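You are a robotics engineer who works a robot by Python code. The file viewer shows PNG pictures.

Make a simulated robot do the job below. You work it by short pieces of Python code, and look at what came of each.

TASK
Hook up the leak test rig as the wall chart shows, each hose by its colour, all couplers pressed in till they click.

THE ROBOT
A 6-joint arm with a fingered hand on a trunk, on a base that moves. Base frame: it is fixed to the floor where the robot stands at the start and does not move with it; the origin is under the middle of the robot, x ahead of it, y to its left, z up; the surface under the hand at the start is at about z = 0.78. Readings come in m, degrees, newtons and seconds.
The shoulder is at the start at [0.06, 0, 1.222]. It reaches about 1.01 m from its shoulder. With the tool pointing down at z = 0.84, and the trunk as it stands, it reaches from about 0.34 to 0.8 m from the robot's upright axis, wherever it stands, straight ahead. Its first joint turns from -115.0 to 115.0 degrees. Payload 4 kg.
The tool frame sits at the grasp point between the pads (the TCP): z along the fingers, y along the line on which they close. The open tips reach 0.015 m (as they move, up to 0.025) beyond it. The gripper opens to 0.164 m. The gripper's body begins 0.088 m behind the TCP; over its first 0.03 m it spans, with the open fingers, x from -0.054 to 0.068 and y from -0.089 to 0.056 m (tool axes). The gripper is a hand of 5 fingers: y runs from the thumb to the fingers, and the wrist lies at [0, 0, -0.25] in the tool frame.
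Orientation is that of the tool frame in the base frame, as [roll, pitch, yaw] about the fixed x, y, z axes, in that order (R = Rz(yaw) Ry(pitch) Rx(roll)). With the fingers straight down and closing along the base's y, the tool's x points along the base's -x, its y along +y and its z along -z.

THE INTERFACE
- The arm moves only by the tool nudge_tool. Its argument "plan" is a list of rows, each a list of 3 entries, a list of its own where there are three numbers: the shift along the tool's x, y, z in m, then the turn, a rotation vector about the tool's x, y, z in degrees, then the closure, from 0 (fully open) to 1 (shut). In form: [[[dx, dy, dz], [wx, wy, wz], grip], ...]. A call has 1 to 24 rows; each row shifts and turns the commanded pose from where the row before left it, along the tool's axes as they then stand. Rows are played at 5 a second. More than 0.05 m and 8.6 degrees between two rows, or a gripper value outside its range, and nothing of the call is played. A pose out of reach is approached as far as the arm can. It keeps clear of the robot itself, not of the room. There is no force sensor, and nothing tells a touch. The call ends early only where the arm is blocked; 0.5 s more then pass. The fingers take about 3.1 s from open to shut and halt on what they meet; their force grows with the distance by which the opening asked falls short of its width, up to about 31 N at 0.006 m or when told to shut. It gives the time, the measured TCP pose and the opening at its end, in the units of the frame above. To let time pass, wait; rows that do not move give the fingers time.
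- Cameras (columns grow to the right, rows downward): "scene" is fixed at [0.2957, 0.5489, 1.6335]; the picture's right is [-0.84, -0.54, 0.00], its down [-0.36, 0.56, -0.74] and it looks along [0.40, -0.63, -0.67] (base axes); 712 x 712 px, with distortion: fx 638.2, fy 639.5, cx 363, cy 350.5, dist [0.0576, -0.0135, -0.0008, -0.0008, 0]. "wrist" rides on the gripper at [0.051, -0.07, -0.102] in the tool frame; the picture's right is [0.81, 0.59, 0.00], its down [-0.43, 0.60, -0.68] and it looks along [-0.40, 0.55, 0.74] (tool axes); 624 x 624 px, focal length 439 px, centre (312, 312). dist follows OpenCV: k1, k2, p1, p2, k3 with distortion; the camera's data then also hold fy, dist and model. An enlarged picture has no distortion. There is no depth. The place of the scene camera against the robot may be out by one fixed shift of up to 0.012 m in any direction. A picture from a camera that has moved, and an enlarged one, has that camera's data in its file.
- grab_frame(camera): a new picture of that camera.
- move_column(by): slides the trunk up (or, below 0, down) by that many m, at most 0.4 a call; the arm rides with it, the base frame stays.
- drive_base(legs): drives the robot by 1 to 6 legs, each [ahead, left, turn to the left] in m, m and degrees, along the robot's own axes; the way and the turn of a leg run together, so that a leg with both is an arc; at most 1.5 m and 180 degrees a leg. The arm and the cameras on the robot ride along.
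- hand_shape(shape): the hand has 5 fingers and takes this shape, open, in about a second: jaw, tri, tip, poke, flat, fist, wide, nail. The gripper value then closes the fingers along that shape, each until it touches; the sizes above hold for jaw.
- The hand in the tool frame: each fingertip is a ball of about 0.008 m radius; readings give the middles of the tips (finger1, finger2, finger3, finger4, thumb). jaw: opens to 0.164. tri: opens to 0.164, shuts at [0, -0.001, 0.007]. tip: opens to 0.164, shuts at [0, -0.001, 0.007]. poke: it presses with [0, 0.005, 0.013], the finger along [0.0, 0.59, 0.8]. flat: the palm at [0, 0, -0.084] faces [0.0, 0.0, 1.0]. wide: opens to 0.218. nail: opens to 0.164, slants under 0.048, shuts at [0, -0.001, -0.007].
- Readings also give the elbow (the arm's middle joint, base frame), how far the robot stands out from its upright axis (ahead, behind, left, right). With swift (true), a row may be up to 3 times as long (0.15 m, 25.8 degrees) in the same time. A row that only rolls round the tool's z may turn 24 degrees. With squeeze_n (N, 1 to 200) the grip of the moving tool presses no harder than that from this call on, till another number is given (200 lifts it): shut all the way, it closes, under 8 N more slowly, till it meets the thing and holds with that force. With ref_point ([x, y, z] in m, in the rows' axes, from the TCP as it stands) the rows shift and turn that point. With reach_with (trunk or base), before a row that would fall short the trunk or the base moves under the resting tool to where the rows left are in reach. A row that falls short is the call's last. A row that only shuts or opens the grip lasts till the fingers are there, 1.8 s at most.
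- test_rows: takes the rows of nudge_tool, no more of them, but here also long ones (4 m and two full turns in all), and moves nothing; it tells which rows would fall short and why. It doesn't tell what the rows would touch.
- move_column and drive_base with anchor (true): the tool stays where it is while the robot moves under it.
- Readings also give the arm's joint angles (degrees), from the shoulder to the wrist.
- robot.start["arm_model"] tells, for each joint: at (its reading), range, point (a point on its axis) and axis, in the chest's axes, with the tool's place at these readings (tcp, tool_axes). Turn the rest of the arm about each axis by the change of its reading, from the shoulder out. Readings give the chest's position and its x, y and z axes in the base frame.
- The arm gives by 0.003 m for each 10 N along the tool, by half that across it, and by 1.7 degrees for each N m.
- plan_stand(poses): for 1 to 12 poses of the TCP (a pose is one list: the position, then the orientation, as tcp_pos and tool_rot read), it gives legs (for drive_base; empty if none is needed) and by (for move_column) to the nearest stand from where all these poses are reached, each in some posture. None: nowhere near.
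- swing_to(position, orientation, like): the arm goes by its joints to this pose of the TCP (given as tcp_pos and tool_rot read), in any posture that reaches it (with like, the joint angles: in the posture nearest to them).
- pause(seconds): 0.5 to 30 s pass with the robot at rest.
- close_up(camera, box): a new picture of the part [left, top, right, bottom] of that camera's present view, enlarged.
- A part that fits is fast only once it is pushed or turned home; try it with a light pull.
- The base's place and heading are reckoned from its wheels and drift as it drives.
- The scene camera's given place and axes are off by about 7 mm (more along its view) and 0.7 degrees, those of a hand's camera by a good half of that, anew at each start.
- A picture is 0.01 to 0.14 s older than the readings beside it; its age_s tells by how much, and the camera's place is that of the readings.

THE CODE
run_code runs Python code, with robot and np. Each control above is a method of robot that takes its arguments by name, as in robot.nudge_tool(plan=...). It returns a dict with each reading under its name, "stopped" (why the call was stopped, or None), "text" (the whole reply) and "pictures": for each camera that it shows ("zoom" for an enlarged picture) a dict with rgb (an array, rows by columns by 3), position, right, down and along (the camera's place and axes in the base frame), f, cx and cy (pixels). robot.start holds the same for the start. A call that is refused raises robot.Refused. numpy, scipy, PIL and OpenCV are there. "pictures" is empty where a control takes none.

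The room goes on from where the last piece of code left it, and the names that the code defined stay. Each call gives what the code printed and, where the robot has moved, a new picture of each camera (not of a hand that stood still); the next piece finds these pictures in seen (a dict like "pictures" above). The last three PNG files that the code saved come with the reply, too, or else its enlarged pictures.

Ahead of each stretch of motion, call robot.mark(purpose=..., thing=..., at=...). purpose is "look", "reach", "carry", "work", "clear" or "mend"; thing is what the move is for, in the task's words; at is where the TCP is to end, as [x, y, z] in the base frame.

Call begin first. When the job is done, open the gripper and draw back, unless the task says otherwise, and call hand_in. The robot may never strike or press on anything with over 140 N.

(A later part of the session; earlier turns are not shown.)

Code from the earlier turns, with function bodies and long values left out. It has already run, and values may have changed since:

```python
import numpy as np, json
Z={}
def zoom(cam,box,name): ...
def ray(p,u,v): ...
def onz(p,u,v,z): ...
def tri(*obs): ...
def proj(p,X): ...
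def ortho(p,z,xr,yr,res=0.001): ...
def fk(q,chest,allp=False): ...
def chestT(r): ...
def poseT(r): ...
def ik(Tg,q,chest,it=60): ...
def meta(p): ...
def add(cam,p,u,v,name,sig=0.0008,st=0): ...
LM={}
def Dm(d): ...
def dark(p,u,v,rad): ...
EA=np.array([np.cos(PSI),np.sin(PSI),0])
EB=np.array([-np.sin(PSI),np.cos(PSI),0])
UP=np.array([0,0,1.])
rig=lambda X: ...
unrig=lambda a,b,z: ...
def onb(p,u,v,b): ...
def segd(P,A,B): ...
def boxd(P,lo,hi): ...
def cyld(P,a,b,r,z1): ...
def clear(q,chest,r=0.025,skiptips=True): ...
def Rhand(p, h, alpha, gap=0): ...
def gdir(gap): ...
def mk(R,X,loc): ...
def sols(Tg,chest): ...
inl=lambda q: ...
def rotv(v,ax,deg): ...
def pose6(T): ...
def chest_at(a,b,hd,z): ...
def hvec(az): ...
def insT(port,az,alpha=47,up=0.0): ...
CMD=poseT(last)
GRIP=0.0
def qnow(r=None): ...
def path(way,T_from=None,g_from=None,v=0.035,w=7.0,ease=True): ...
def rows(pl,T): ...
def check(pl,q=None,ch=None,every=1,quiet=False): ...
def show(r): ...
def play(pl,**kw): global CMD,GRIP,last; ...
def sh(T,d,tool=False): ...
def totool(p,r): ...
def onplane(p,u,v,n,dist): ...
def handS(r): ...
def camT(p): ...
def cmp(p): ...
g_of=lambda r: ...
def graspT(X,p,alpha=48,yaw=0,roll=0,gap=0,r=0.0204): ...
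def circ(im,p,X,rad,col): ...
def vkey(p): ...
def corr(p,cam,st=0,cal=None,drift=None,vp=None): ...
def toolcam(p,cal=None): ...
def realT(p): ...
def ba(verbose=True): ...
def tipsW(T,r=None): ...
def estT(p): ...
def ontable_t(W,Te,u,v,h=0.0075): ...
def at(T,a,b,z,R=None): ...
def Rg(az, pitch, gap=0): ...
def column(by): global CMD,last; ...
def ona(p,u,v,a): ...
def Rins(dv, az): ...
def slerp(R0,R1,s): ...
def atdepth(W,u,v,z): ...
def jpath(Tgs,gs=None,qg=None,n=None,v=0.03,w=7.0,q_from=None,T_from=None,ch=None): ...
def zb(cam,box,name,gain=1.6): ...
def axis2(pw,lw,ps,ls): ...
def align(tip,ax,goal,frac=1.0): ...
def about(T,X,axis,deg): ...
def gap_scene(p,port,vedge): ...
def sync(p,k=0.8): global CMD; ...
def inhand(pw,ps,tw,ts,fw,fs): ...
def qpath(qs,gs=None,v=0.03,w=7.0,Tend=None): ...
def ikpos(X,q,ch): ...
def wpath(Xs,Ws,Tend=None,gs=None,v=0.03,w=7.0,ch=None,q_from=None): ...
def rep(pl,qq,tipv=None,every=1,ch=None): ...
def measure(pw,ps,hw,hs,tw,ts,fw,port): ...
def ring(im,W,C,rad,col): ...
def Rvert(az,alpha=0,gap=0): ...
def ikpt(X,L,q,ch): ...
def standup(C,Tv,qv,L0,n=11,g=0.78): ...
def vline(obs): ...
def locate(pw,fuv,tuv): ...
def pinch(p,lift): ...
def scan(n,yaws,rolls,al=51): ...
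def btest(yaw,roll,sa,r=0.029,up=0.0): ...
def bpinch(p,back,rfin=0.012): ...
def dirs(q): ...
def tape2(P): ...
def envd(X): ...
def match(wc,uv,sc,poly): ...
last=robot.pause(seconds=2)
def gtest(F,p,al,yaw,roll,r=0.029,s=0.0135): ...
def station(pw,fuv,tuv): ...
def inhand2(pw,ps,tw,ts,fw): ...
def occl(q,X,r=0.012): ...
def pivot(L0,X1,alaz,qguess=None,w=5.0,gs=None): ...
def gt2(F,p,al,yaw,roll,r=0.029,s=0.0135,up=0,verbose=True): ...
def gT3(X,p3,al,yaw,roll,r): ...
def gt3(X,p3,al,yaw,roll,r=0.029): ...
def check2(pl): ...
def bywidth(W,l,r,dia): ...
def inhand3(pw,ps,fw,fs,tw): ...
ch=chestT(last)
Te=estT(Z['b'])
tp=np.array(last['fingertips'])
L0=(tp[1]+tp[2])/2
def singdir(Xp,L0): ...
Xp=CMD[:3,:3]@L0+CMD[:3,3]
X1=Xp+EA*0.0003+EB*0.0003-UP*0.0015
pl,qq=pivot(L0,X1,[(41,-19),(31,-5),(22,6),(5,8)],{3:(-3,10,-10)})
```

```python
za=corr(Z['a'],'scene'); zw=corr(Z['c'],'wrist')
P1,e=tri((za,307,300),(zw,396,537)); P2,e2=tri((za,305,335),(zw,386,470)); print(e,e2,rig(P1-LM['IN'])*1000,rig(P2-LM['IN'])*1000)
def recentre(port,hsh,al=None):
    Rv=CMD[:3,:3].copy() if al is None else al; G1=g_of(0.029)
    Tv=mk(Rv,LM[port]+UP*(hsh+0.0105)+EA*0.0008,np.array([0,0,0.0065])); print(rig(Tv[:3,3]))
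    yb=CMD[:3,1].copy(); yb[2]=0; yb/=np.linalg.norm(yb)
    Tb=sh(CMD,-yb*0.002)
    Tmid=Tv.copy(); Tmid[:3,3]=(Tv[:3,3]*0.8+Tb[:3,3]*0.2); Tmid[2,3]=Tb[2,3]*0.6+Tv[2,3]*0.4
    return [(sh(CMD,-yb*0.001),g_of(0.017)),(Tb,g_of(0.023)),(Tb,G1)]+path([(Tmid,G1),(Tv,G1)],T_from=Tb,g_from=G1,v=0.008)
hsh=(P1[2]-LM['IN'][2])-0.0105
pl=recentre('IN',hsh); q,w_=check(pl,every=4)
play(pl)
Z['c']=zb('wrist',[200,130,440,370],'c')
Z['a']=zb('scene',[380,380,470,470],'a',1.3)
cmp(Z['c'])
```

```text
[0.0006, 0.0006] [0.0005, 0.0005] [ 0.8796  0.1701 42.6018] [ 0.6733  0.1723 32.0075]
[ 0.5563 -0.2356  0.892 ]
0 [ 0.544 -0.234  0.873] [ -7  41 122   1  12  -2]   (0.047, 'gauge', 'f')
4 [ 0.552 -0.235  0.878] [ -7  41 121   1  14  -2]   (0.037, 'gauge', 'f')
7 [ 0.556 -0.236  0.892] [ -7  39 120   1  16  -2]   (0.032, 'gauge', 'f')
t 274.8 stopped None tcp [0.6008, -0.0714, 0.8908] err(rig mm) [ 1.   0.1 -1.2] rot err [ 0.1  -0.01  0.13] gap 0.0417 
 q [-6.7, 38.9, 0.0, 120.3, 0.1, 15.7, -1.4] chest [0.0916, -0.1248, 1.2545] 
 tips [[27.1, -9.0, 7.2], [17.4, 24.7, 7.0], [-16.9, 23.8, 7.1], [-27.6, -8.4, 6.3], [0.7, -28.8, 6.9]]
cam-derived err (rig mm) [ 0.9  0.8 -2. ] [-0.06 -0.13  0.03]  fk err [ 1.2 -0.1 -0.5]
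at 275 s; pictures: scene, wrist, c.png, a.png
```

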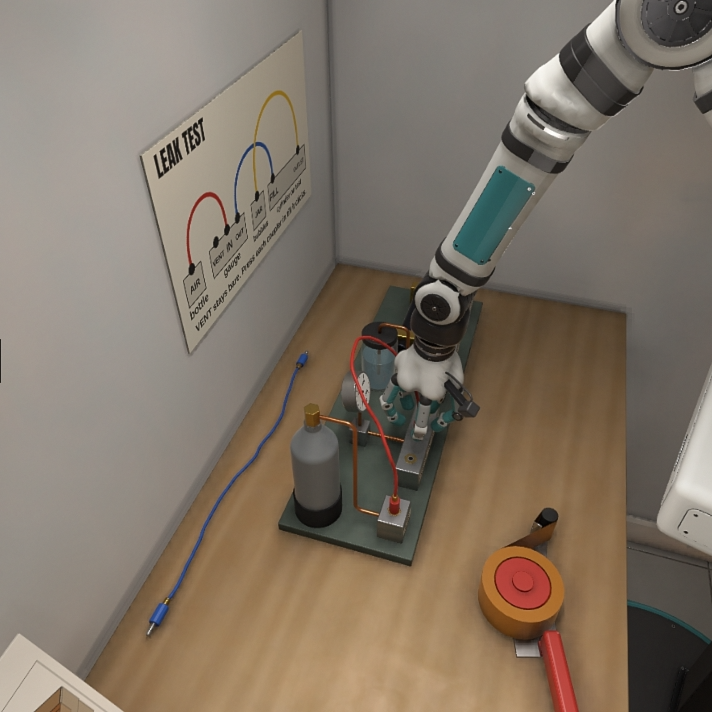

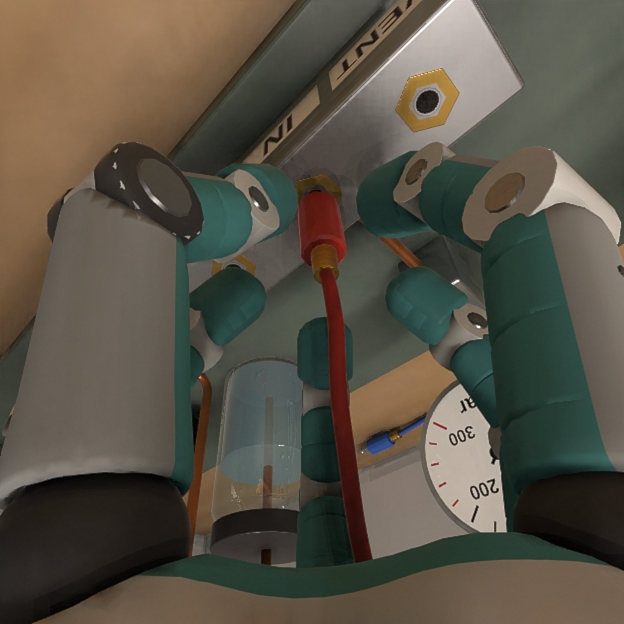

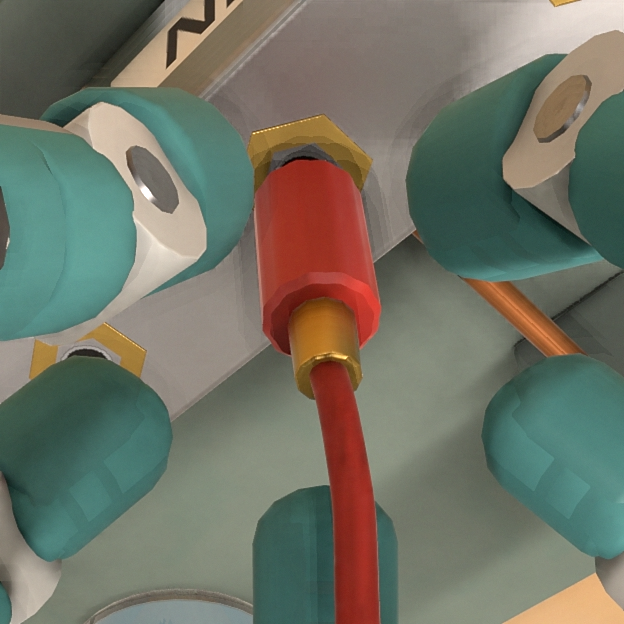

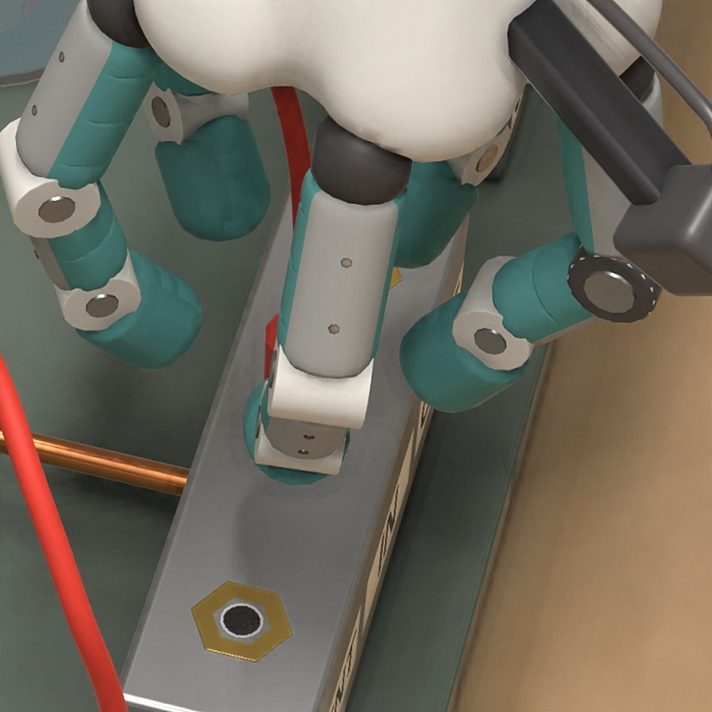

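```python
Tc=sh(CMD,-EA*0.0004)
play([(Tc,0.85),(Tc,0.93),(Tc,1.0)],squeeze_n=30)
D=Tc[2,3]-0.8735
pl=[(sh(Tc,-UP*d),1.0) for d in D*np.array([0.1,0.28,0.46,0.64,0.8,0.92,1.0])]
play(pl)
Z['d']=zb('wrist',[280,180,350,250],'d',1.5)
Z['e']=zb('scene',[403,420,433,450],'e',1.6)
cmp(Z['d'])
```

```text
t 277.1 stopped None tcp [0.6014, -0.0718, 0.8907] err(rig mm) [ 1.9 -0.5 -1.3] rot err [ 0.1  -0.01  0.13] gap 0.0089 
 q [-6.6, 38.8, 0.0, 120.6, 0.1, 15.7, -1.4] chest [0.0915, -0.1248, 1.2545] 
 tips [[9.3, -2.9, 5.0], [4.8, 9.0, 5.0], [-5.2, 9.1, 5.1], [-9.3, -3.1, 5.2], [-0.1, -10.1, 4.5]]
t 279.1 stopped None tcp [0.6001, -0.0712, 0.8825] err(rig mm) [0.8 0.5 9. ] rot err [-0.1  -0.1   0.02] gap 0.0098 
 q [-6.7, 40.3, 0.0, 120.1, 0.0, 14.4, -1.2] chest [0.0903, -0.1245, 1.2552] 
 tips [[7.6, -1.8, 3.5], [6.1, 6.8, 4.6], [-3.6, 8.8, 4.4], [-8.0, -3.1, 3.6], [0.0, -8.5, 3.6]]
cam-derived err (rig mm) [0.3 1.1 8.1] [-0.37 -0.23  0.04]  fk err [-0.2  0.5  9.8]
at 279 s; pictures: scene, wrist, d.png, e.png
```

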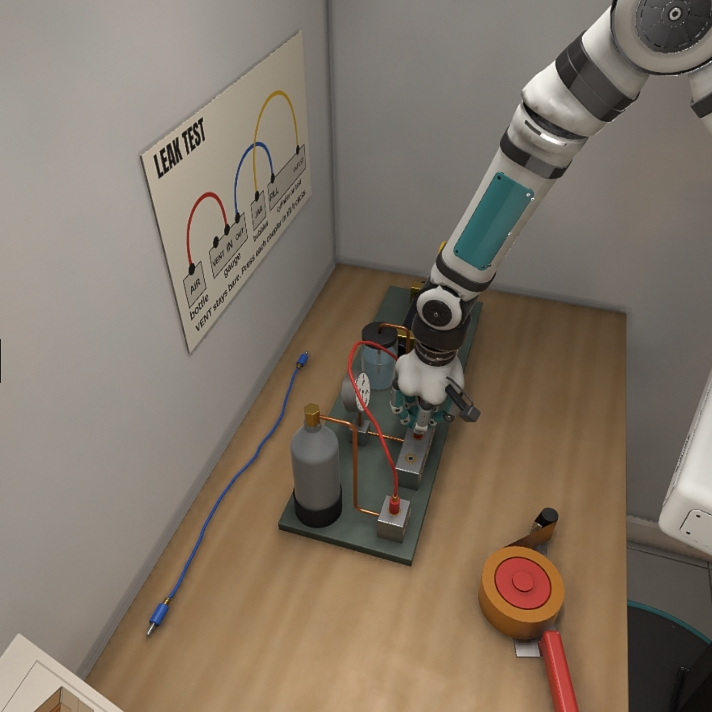

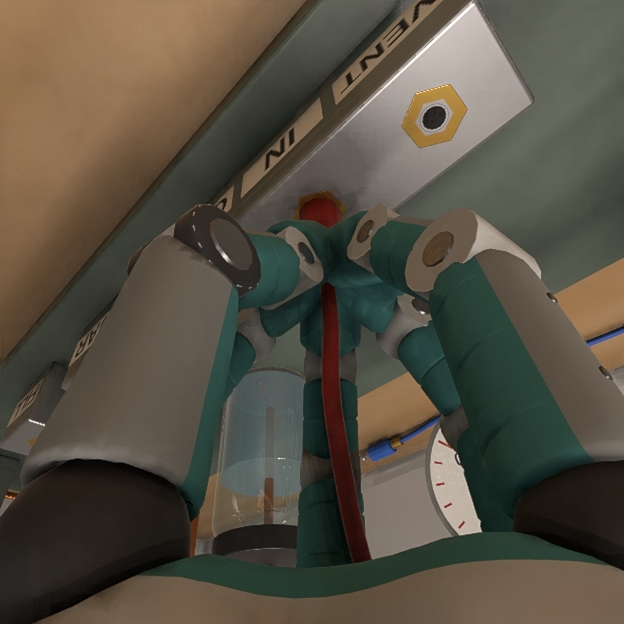

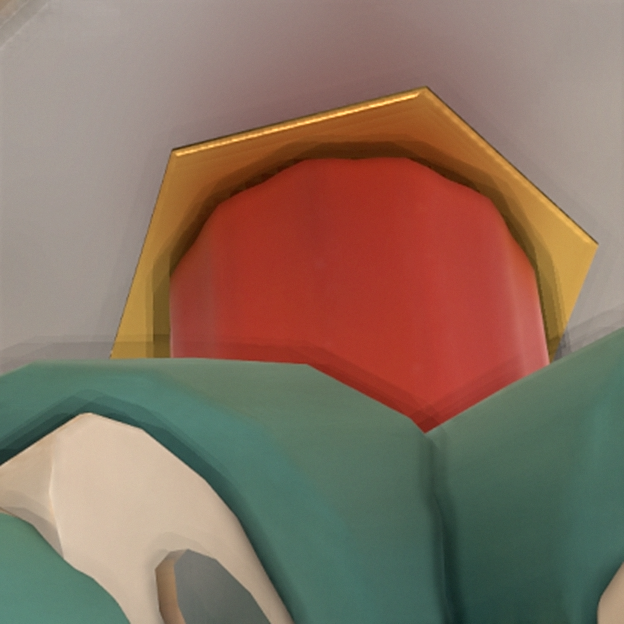

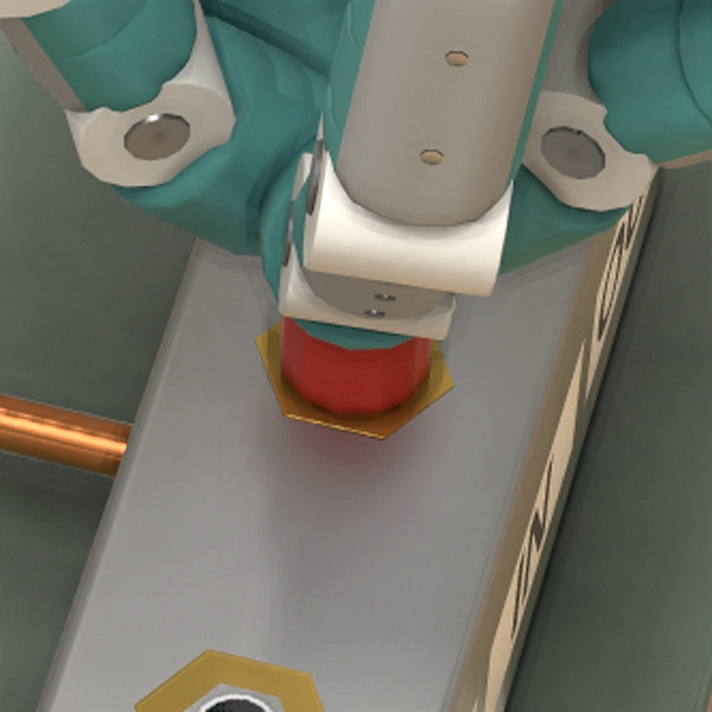

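```python
print(gap_scene(Z['e'],'IN',414))
Tc=CMD.copy()
play([(sh(Tc,UP*d),1.0) for d in (0.004,0.009,0.012,0.014)])
Z['d']=zb('wrist',[280,180,350,250],'d',1.5)
Z['e']=zb('scene',[403,420,433,450],'e',1.6)
cmp(Z['d'])
```

```text
(np.float64(0.2787309351220469), array([352.9875, 359.8272]))
t 280.4 stopped None tcp [0.5998, -0.0714, 0.8869] err(rig mm) [ 0.4  0.4 -0.6] rot err [ 0.2  -0.1   0.02] gap 0.0094 
 q [-6.7, 39.3, 0.0, 120.5, 0.2, 15.3, -1.5] chest [0.0911, -0.1248, 1.2547] 
 tips [[7.6, -1.8, 3.5], [5.9, 5.8, 5.0], [-2.5, 7.6, 3.8], [-8.7, -2.2, 3.5], [0.0, -8.5, 3.6]]
cam-derived err (rig mm) [ 0.4 -0.1 -0.9] [ 0.04 -0.13  0.06]  fk err [-1.8  0.5  0.7]
at 281 s; pictures: scene, wrist, d.png, e.png
```

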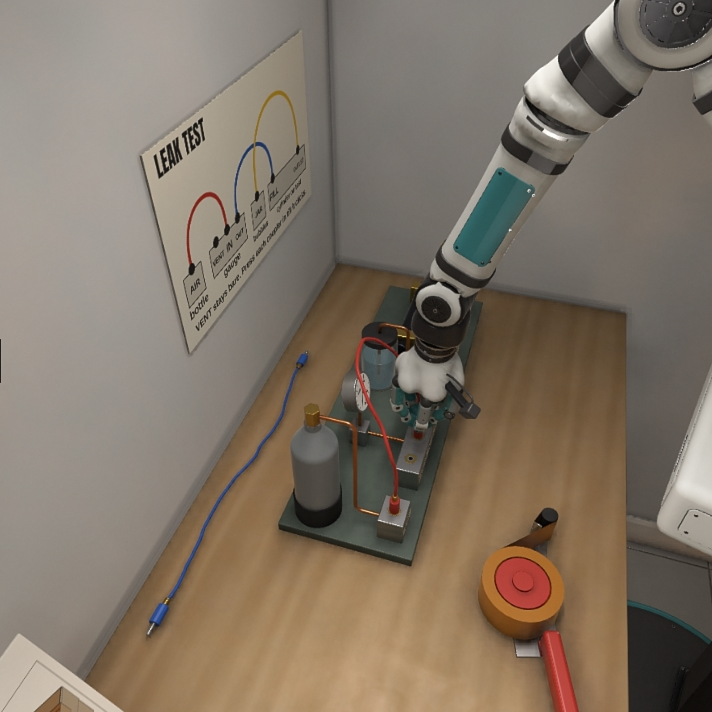

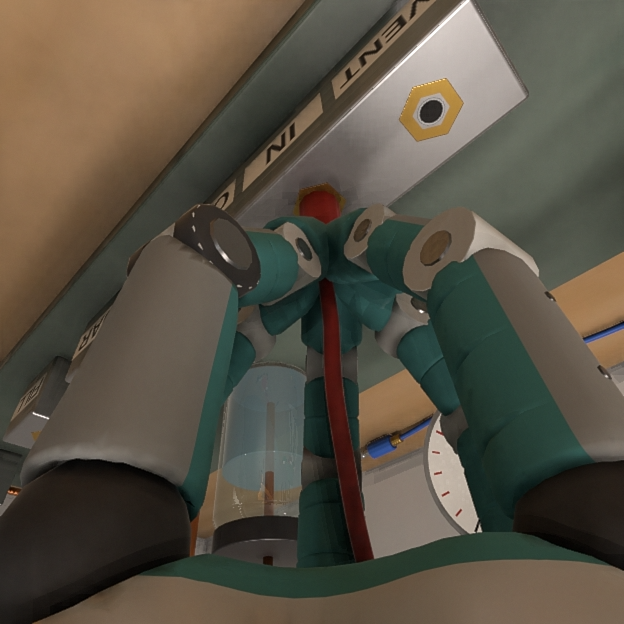

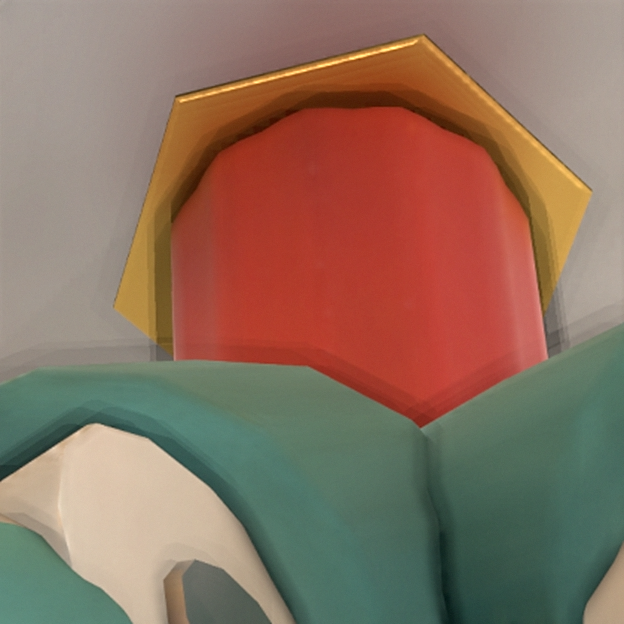

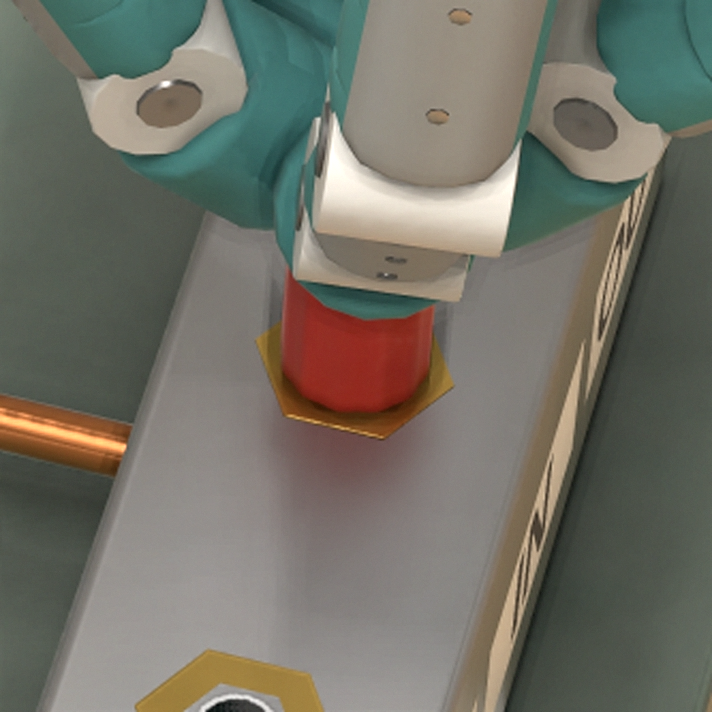

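```python
Tc=CMD.copy(); Tl=Tc.copy(); Tl[2,3]=0.869
play([(Tc,g_of(0.015)),(sh(Tc,-UP*0.002),g_of(0.021)),(sh(Tc,-UP*0.010),g_of(0.021)),(Tl,g_of(0.021)),(Tl,0.92),(Tl,1.0)],squeeze_n=20)
play([(sh(Tl,UP*d),1.0) for d in (0.002,0.004)])
Z['d']=zb('wrist',[280,180,350,250],'d',1.5)
Z['e']=zb('scene',[403,420,433,450],'e',1.6)
cmp(Z['d'])
```

```text
t 284.5 stopped None tcp [0.5981, -0.0728, 0.8655] err(rig mm) [-1.6 -0.5 -3.5] rot err [ 0.2  -0.2   0.02] gap 0.0128 
 q [-6.6, 42.3, 0.0, 119.5, 0.1, 13.3, -1.5] chest [0.0916, -0.125, 1.2548] 
 tips [[13.2, -3.8, 5.2], [8.5, 10.7, 5.8], [-8.7, 10.0, 6.2], [-10.9, -4.1, 5.7], [0.1, -11.6, 5.9]]
t 285.4 stopped None tcp [0.5995, -0.0723, 0.8698] err(rig mm) [-0.1 -0.4 -3.2] rot err [ 0.2  -0.2   0.02] gap 0.0128 
 q [-6.7, 41.9, 0.0, 119.7, -0.2, 13.4, -1.1] chest [0.0941, -0.1247, 1.2541] 
 tips [[13.2, -3.8, 5.2], [8.5, 10.7, 5.8], [-8.7, 10.0, 6.2], [-10.9, -4.1, 5.7], [0.1, -11.6, 5.9]]
cam-derived err (rig mm) [-1.7  0.1 -3.6] [ 0.05 -0.22 -0.  ]  fk err [ 0.6 -0.5 -3. ]
at 285 s; pictures: scene, wrist, d.png, e.png
```

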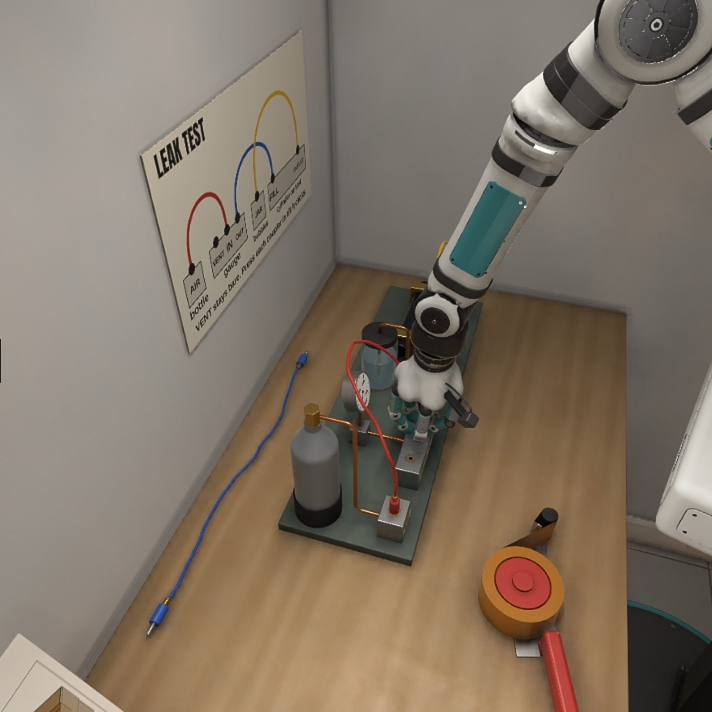

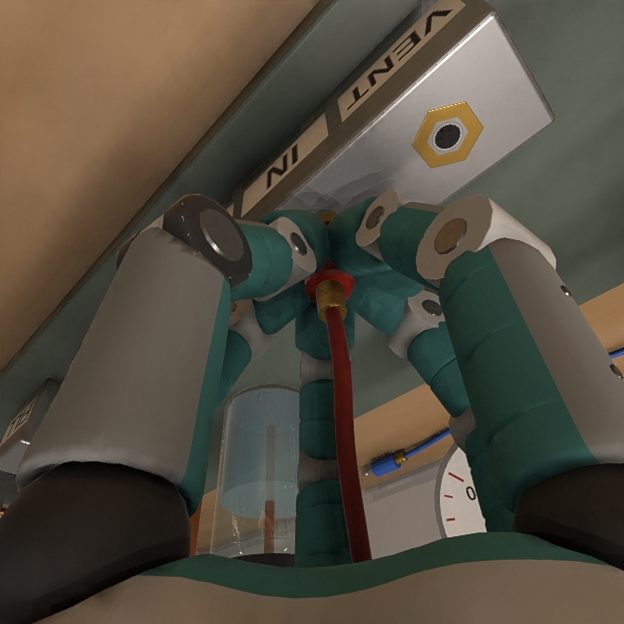

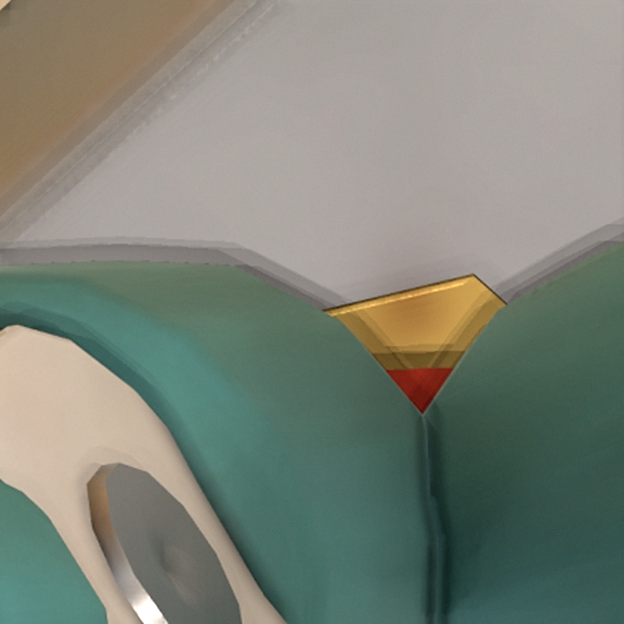

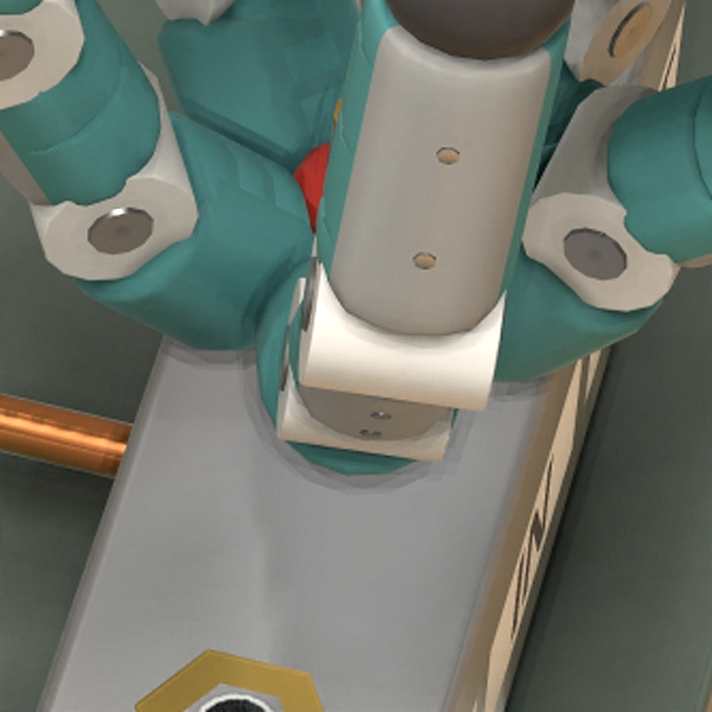

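```python
Z['c']=zb('wrist',[270,190,410,330],'c',1.6)
zw=corr(Z['d'],'wrist')
H=LM['IN']; 
hexc=[H+0.0105*(np.cos(np.radians(a))*EA+np.sin(np.radians(a))*EB) for a in range(0,360,60)]
print([np.round(proj(zw,x)) for x in hexc])
for h in (0,0.001,0.002,0.004):
    print(h,min(proj(zw,H+UP*h+0.0075*np.array([np.cos(a),np.sin(a),0]))[1] for a in np.linspace(0,6.283,60)))
```

```text
[array([575., 642.]), array([662., 438.]), array([484., 279.]), array([216., 343.]), array([148., 557.]), array([328., 697.])]
0 339.0468432284806
0.001 354.17364829523956
0.002 369.44005623330554
0.004 400.3994829648018
at 285 s; pictures: c.png
```

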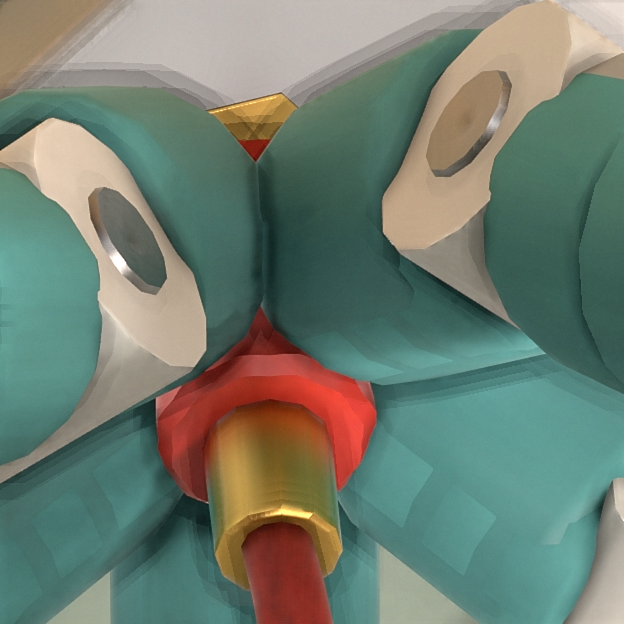

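```python
play([(sh(CMD,UP*d),1.0) for d in (0.0015,0.003)])
Z['d']=zb('wrist',[280,180,350,250],'d',1.5)
Z['c']=zb('wrist',[270,190,410,330],'c',1.6)
Z['e']=zb('scene',[403,420,433,450],'e',1.6)
cmp(Z['d'])
```

```text
t 286.2 stopped None tcp [0.6007, -0.0711, 0.8762] err(rig mm) [1.4 0.4 0.2] rot err [ 0.2  -0.2   0.02] gap 0.0129 
 q [-6.7, 41.1, 0.0, 119.8, -0.2, 14.2, -1.1] chest [0.0918, -0.1247, 1.2543] 
 tips [[13.2, -3.8, 5.2], [8.5, 10.7, 5.8], [-8.7, 10.0, 6.2], [-10.9, -4.1, 5.7], [0.1, -11.6, 5.9]]
cam-derived err (rig mm) [-0.2  0.8 -0.6] [ 0.06 -0.3  -0.06]  fk err [-0.6 -0.   0.3]
at 286 s; pictures: scene, wrist, d.png, c.png, e.png
```

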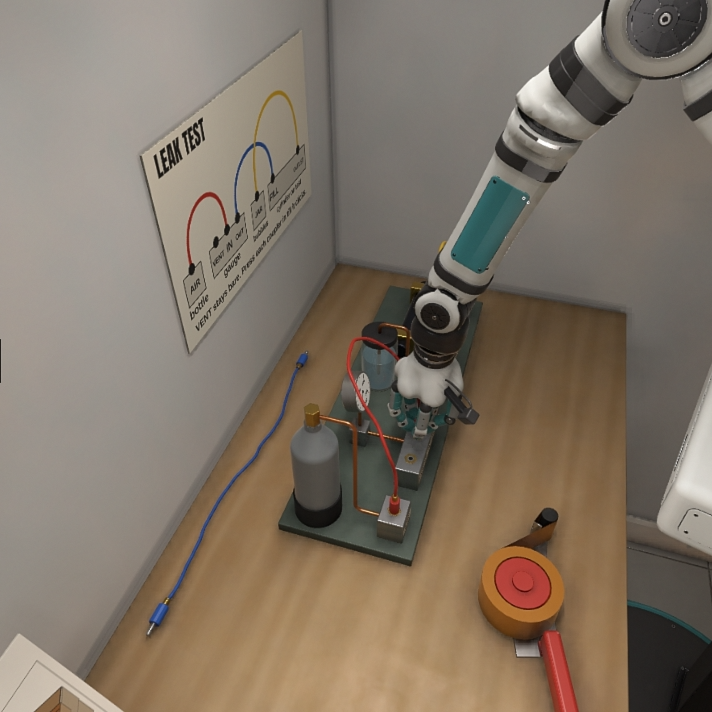

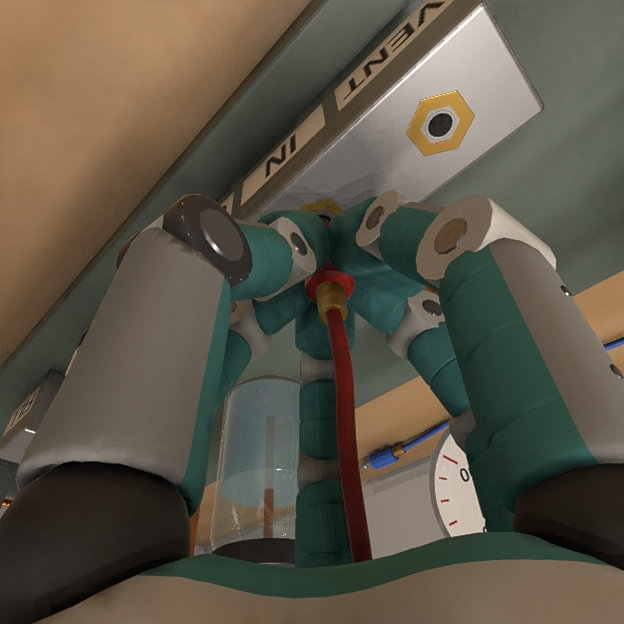

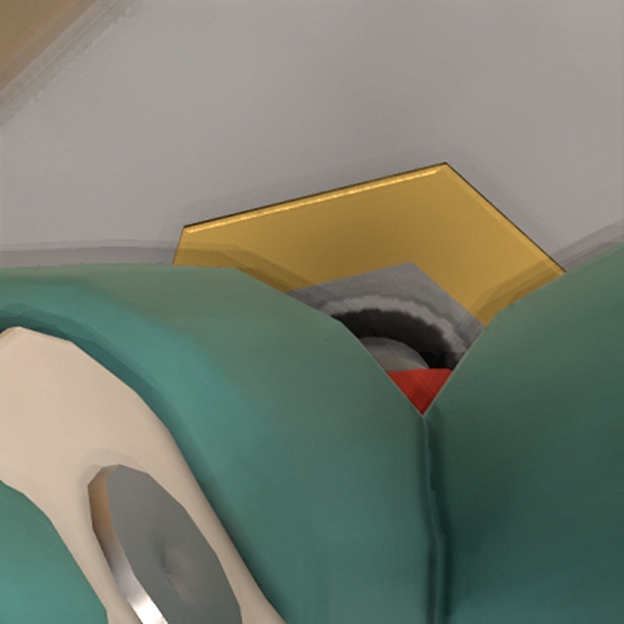

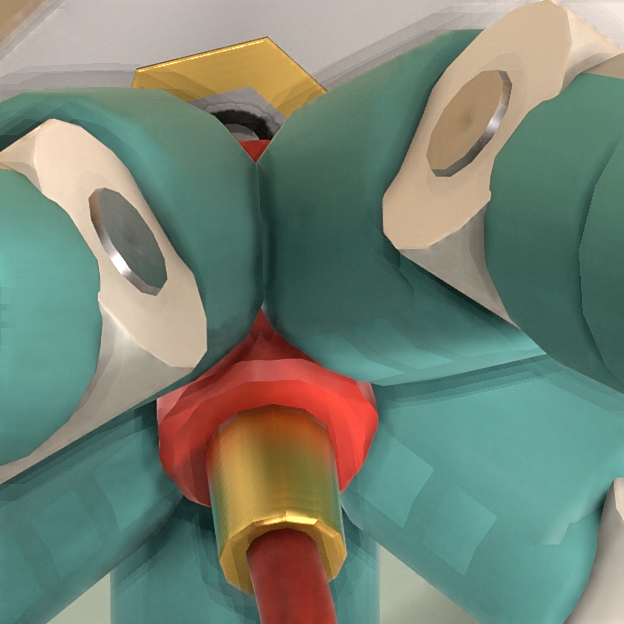

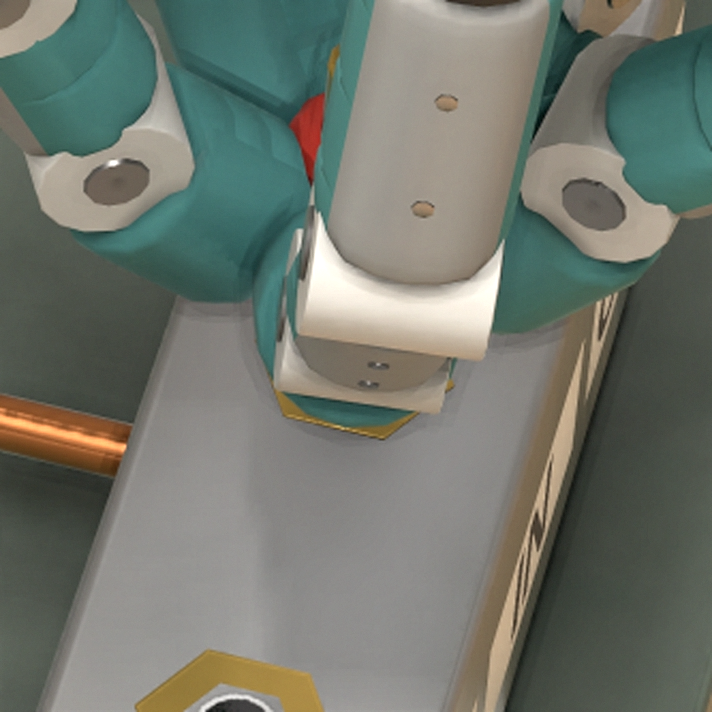

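```python
robot.mark(purpose='work',thing='red coupler in IN: lift clear and press home again',at=np.round(LM['IN']+UP*0.022,3).tolist())
play([(sh(CMD,UP*d),1.0) for d in (0.003,0.007,0.0105)],squeeze_n=30)
Z['d']=zb('wrist',[280,165,350,235],'d',1.5)
Z['c']=zb('wrist',[270,190,410,330],'c',1.6)
Z['e']=zb('scene',[403,420,433,450],'e',1.6)
cmp(Z['d'])
```

```text
t 287.3 stopped None tcp [0.6006, -0.0715, 0.886] err(rig mm) [ 1.2  0.1 -0.5] rot err [ 0.1  -0.    0.03] gap 0.0129 
 q [-6.7, 39.5, 0.0, 120.4, 0.0, 15.2, -1.3] chest [0.0919, -0.1246, 1.2541] 
 tips [[12.9, -3.6, 5.4], [8.5, 10.7, 5.8], [-7.1, 9.7, 6.2], [-11.9, -2.7, 5.2], [-0.7, -12.1, 4.7]]
cam-derived err (rig mm) [ 0.2 -0.2 -0.7] [ 0.03 -0.22  0.06]  fk err [-0.8  0.3 -0.2]
at 287 s; pictures: scene, wrist, d.png, c.png, e.png
```

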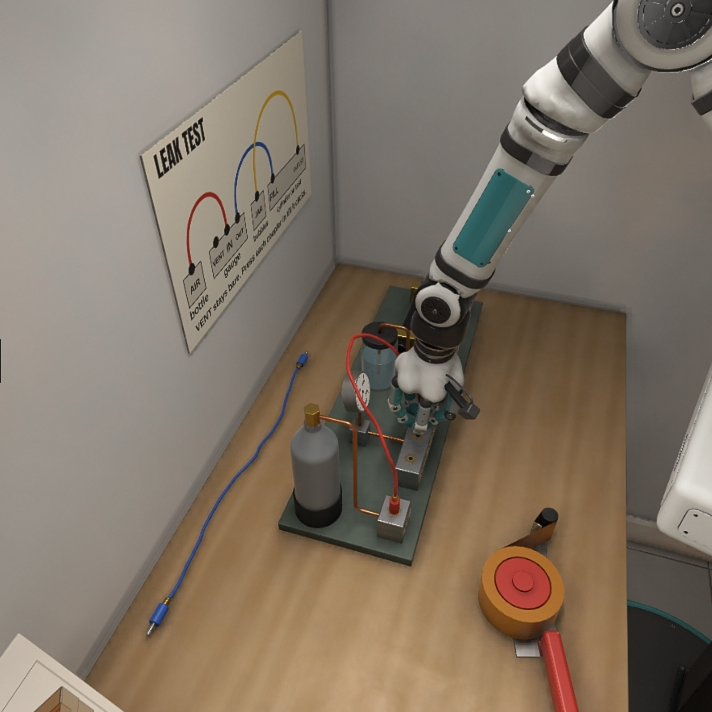

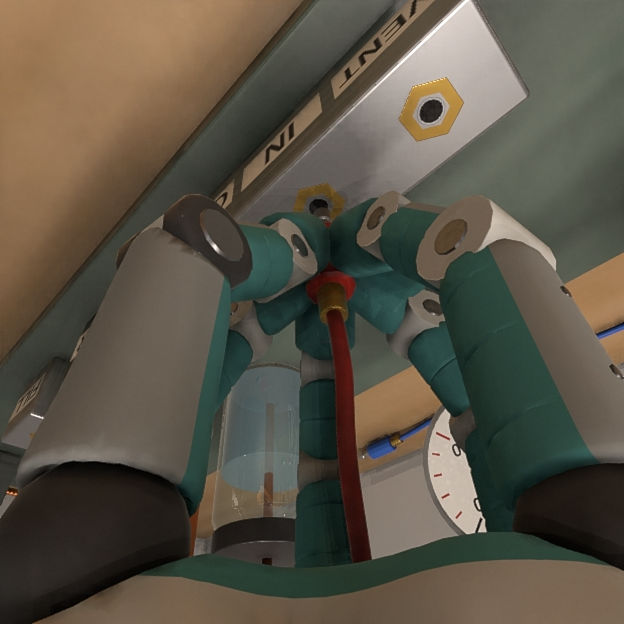

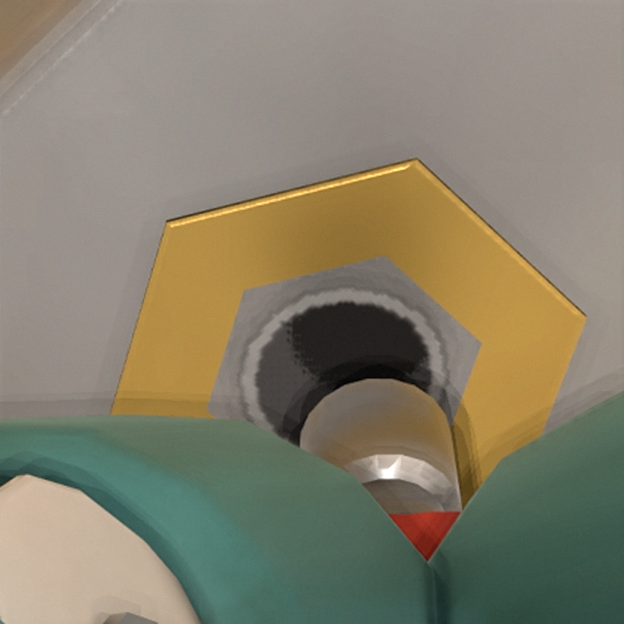

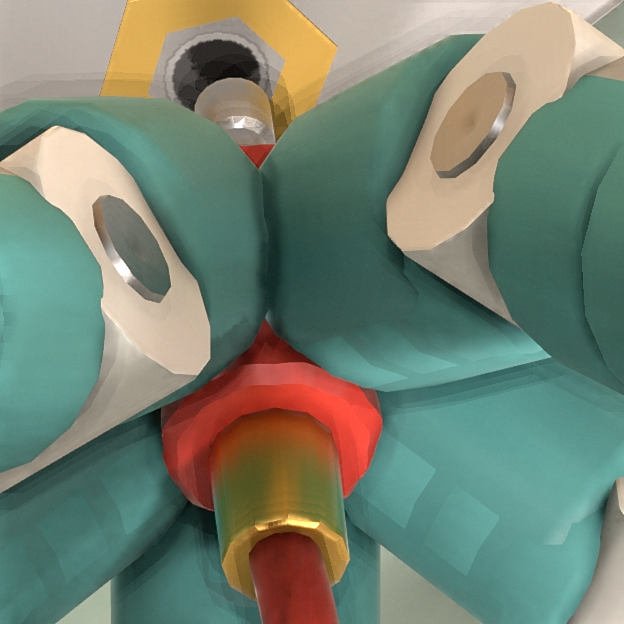

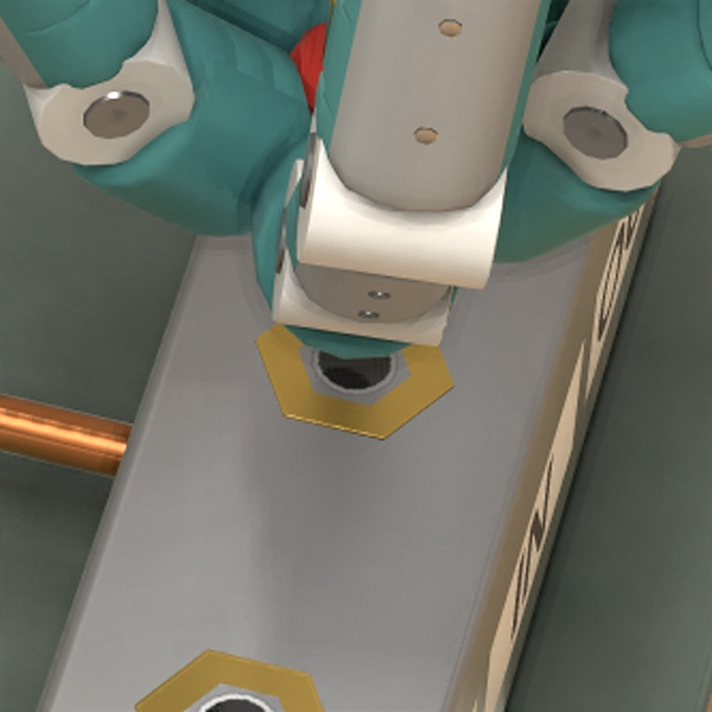

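```python
zw=corr(Z['d'],'wrist'); Hh=onz(zw,347,372,LM['IN'][2])
for h in (0.0017,0.0027,0.0037): print(h,rig(onz(zw,375,425,LM['IN'][2]+h)-Hh)*1000)
off=onz(zw,375,425,LM['IN'][2]+0.0025)-Hh; off[2]=0
T1=sh(CMD,-off*0.8); z0=CMD[2,3]
play([(T1,1.0)]+[(sh(T1,-UP*d),1.0) for d in (0.003,0.007,0.011,0.014)])
Z['d']=zb('wrist',[280,180,350,250],'d',1.5)
Z['c']=zb('wrist',[270,190,410,330],'c',1.6)
Z['f']=zb('wrist',[390,80,490,180],'f',1.0)
cmp(Z['d']); print(CMD[2,3])
```

```text
0.0017 [ 1.8736 -0.2755  1.7   ]
0.0027 [1.3409 0.1394 2.7   ]
0.0037 [0.8083 0.5542 3.7   ]
t 288.6 stopped None tcp [0.5999, -0.0724, 0.8747] err(rig mm) [ 1.4 -0.6  2.2] rot err [ 0.1  -0.    0.03] gap 0.013 
 q [-6.5, 41.4, 0.0, 119.8, 0.2, 13.8, -1.7] chest [0.0916, -0.1245, 1.2541] 
 tips [[11.9, -3.5, 4.7], [8.5, 10.7, 5.8], [-7.1, 9.7, 6.2], [-11.9, -2.7, 5.2], [-0.7, -12.1, 4.7]]
cam-derived err (rig mm) [-0.2 -0.8 -0.3] [-0.01 -0.18  0.06]  fk err [ 0.1 -0.9  1.5]
0.8724999999999999
at 289 s; pictures: scene, wrist, d.png, c.png, f.png
```

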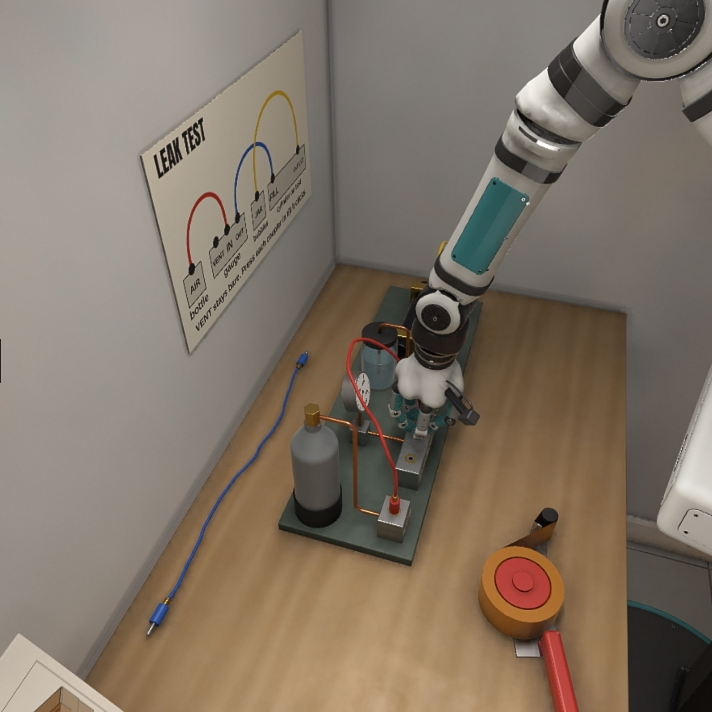

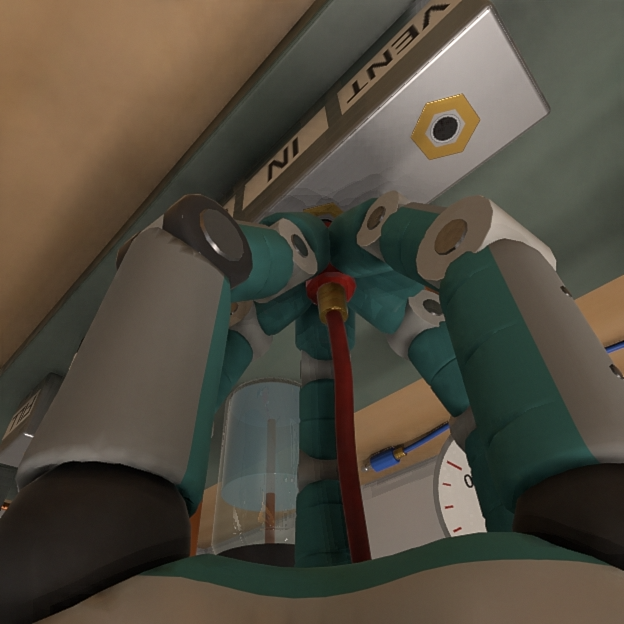

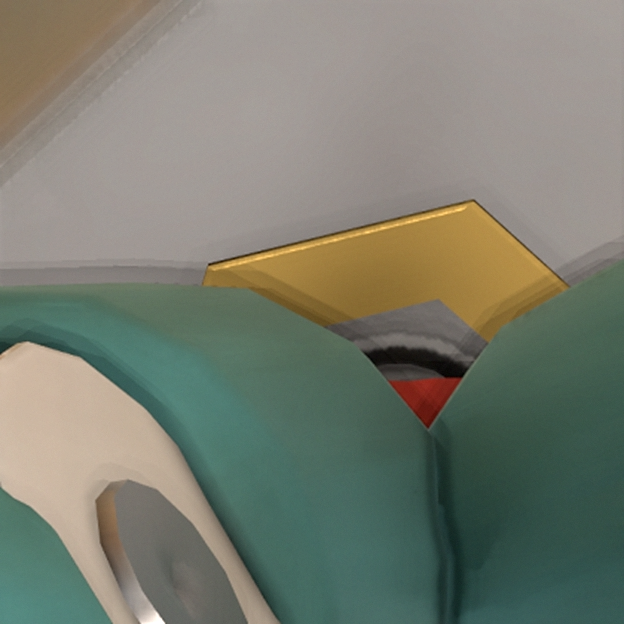

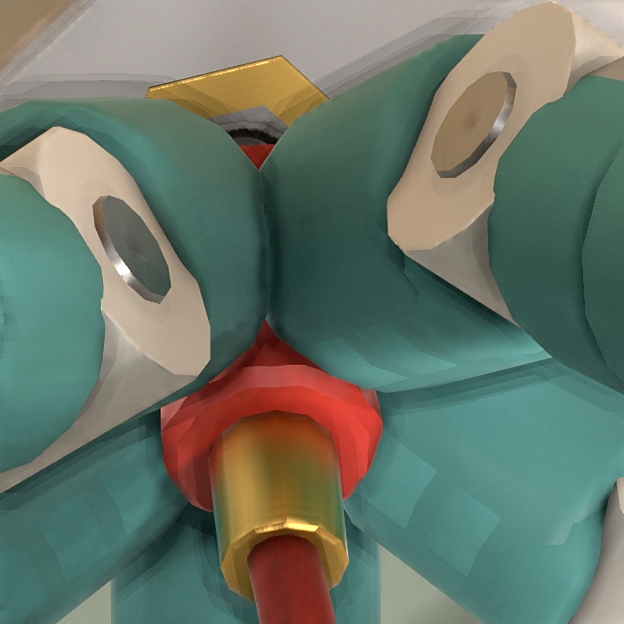

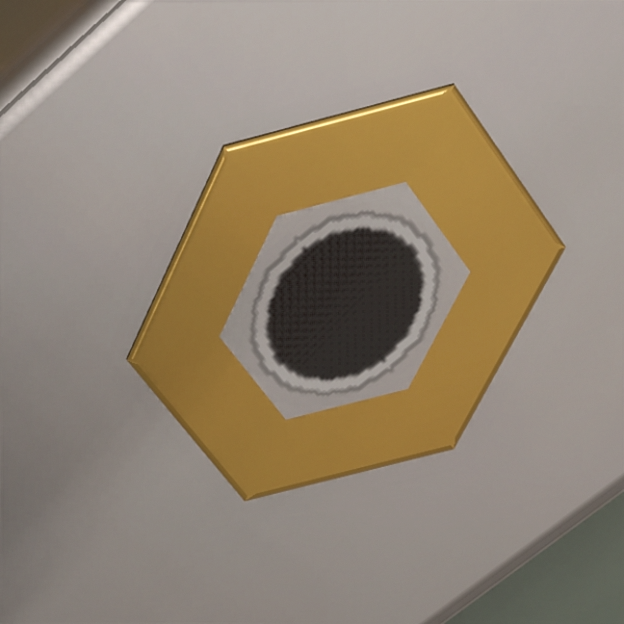

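```python
def margin(name='d',col='red',box=[280,180,350,250]):
    p=zoom('wrist',box,name); Z[name]=p; im=p['rgb'].astype(float); R,G,B=im[...,0],im[...,1],im[...,2]
    gold=(R>1.15*G)&(G>1.7*B)&(G>0.55*R)&(R>50)
    c=((R>2.2*G)&(R>2.2*B)&(R>45)) if col=='red' else ((B>1.5*R)&(B>1.25*G)&(B>45))
    top=lambda m:(np.where(m.sum(1)>=4)[0][:1].tolist() or [None])[0]
    return top(gold),top(c)
print(CMD[2,3],margin())
for i in range(3):
    play([(sh(CMD,-UP*0.002),1.0),(sh(CMD,-UP*0.004),1.0)]); print('>>>',round(CMD[2,3],4),margin())
Z['d']=zb('wrist',[280,180,350,250],'d',1.5)
Z['c']=zb('wrist',[270,190,410,330],'c',1.6)
```

```text
0.8724999999999999 (201, 378)
t 289.3 stopped None tcp [0.6, -0.0724, 0.8716] err(rig mm) [ 1.5 -0.6  3.1] rot err [ 0.1  -0.    0.03] gap 0.0131 
 q [-6.6, 41.8, 0.0, 119.6, 0.2, 13.6, -1.5] chest [0.0922, -0.1243, 1.2537] 
 tips [[11.9, -3.5, 4.7], [8.5, 10.7, 5.8], [-7.1, 9.7, 6.2], [-11.9, -2.7, 5.2], [-0.7, -12.1, 4.7]]
>>> 0.8685 (227, 382)
t 290.0 stopped None tcp [0.5982, -0.0732, 0.8704] err(rig mm) [-0.4 -0.9  5.9] rot err [ 0.   -0.    0.03] gap 0.0134 
 q [-6.6, 42.1, 0.0, 119.5, 0.2, 13.4, -1.6] chest [0.0917, -0.1243, 1.2537] 
 tips [[11.9, -3.5, 4.7], [8.5, 10.7, 5.8], [-7.1, 9.7, 6.2], [-11.9, -2.7, 5.2], [-0.7, -12.1, 4.7]]
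>>> 0.8645 (254, 386)
t 290.6 stopped None tcp [0.5989, -0.0715, 0.8668] err(rig mm) [0.7 0.6 6.3] rot err [ 0.   -0.    0.03] gap 0.0134 
 q [-6.6, 42.7, 0.0, 119.3, 0.1, 13.0, -1.5] chest [0.0917, -0.1243, 1.2536] 
 tips [[11.9, -3.5, 4.7], [8.5, 10.7, 5.8], [-7.1, 9.7, 6.2], [-11.9, -2.7, 5.2], [-0.7, -12.1, 4.7]]
>>> 0.8605 (315, 386)
at 291 s; pictures: scene, wrist, d.png, c.png
```

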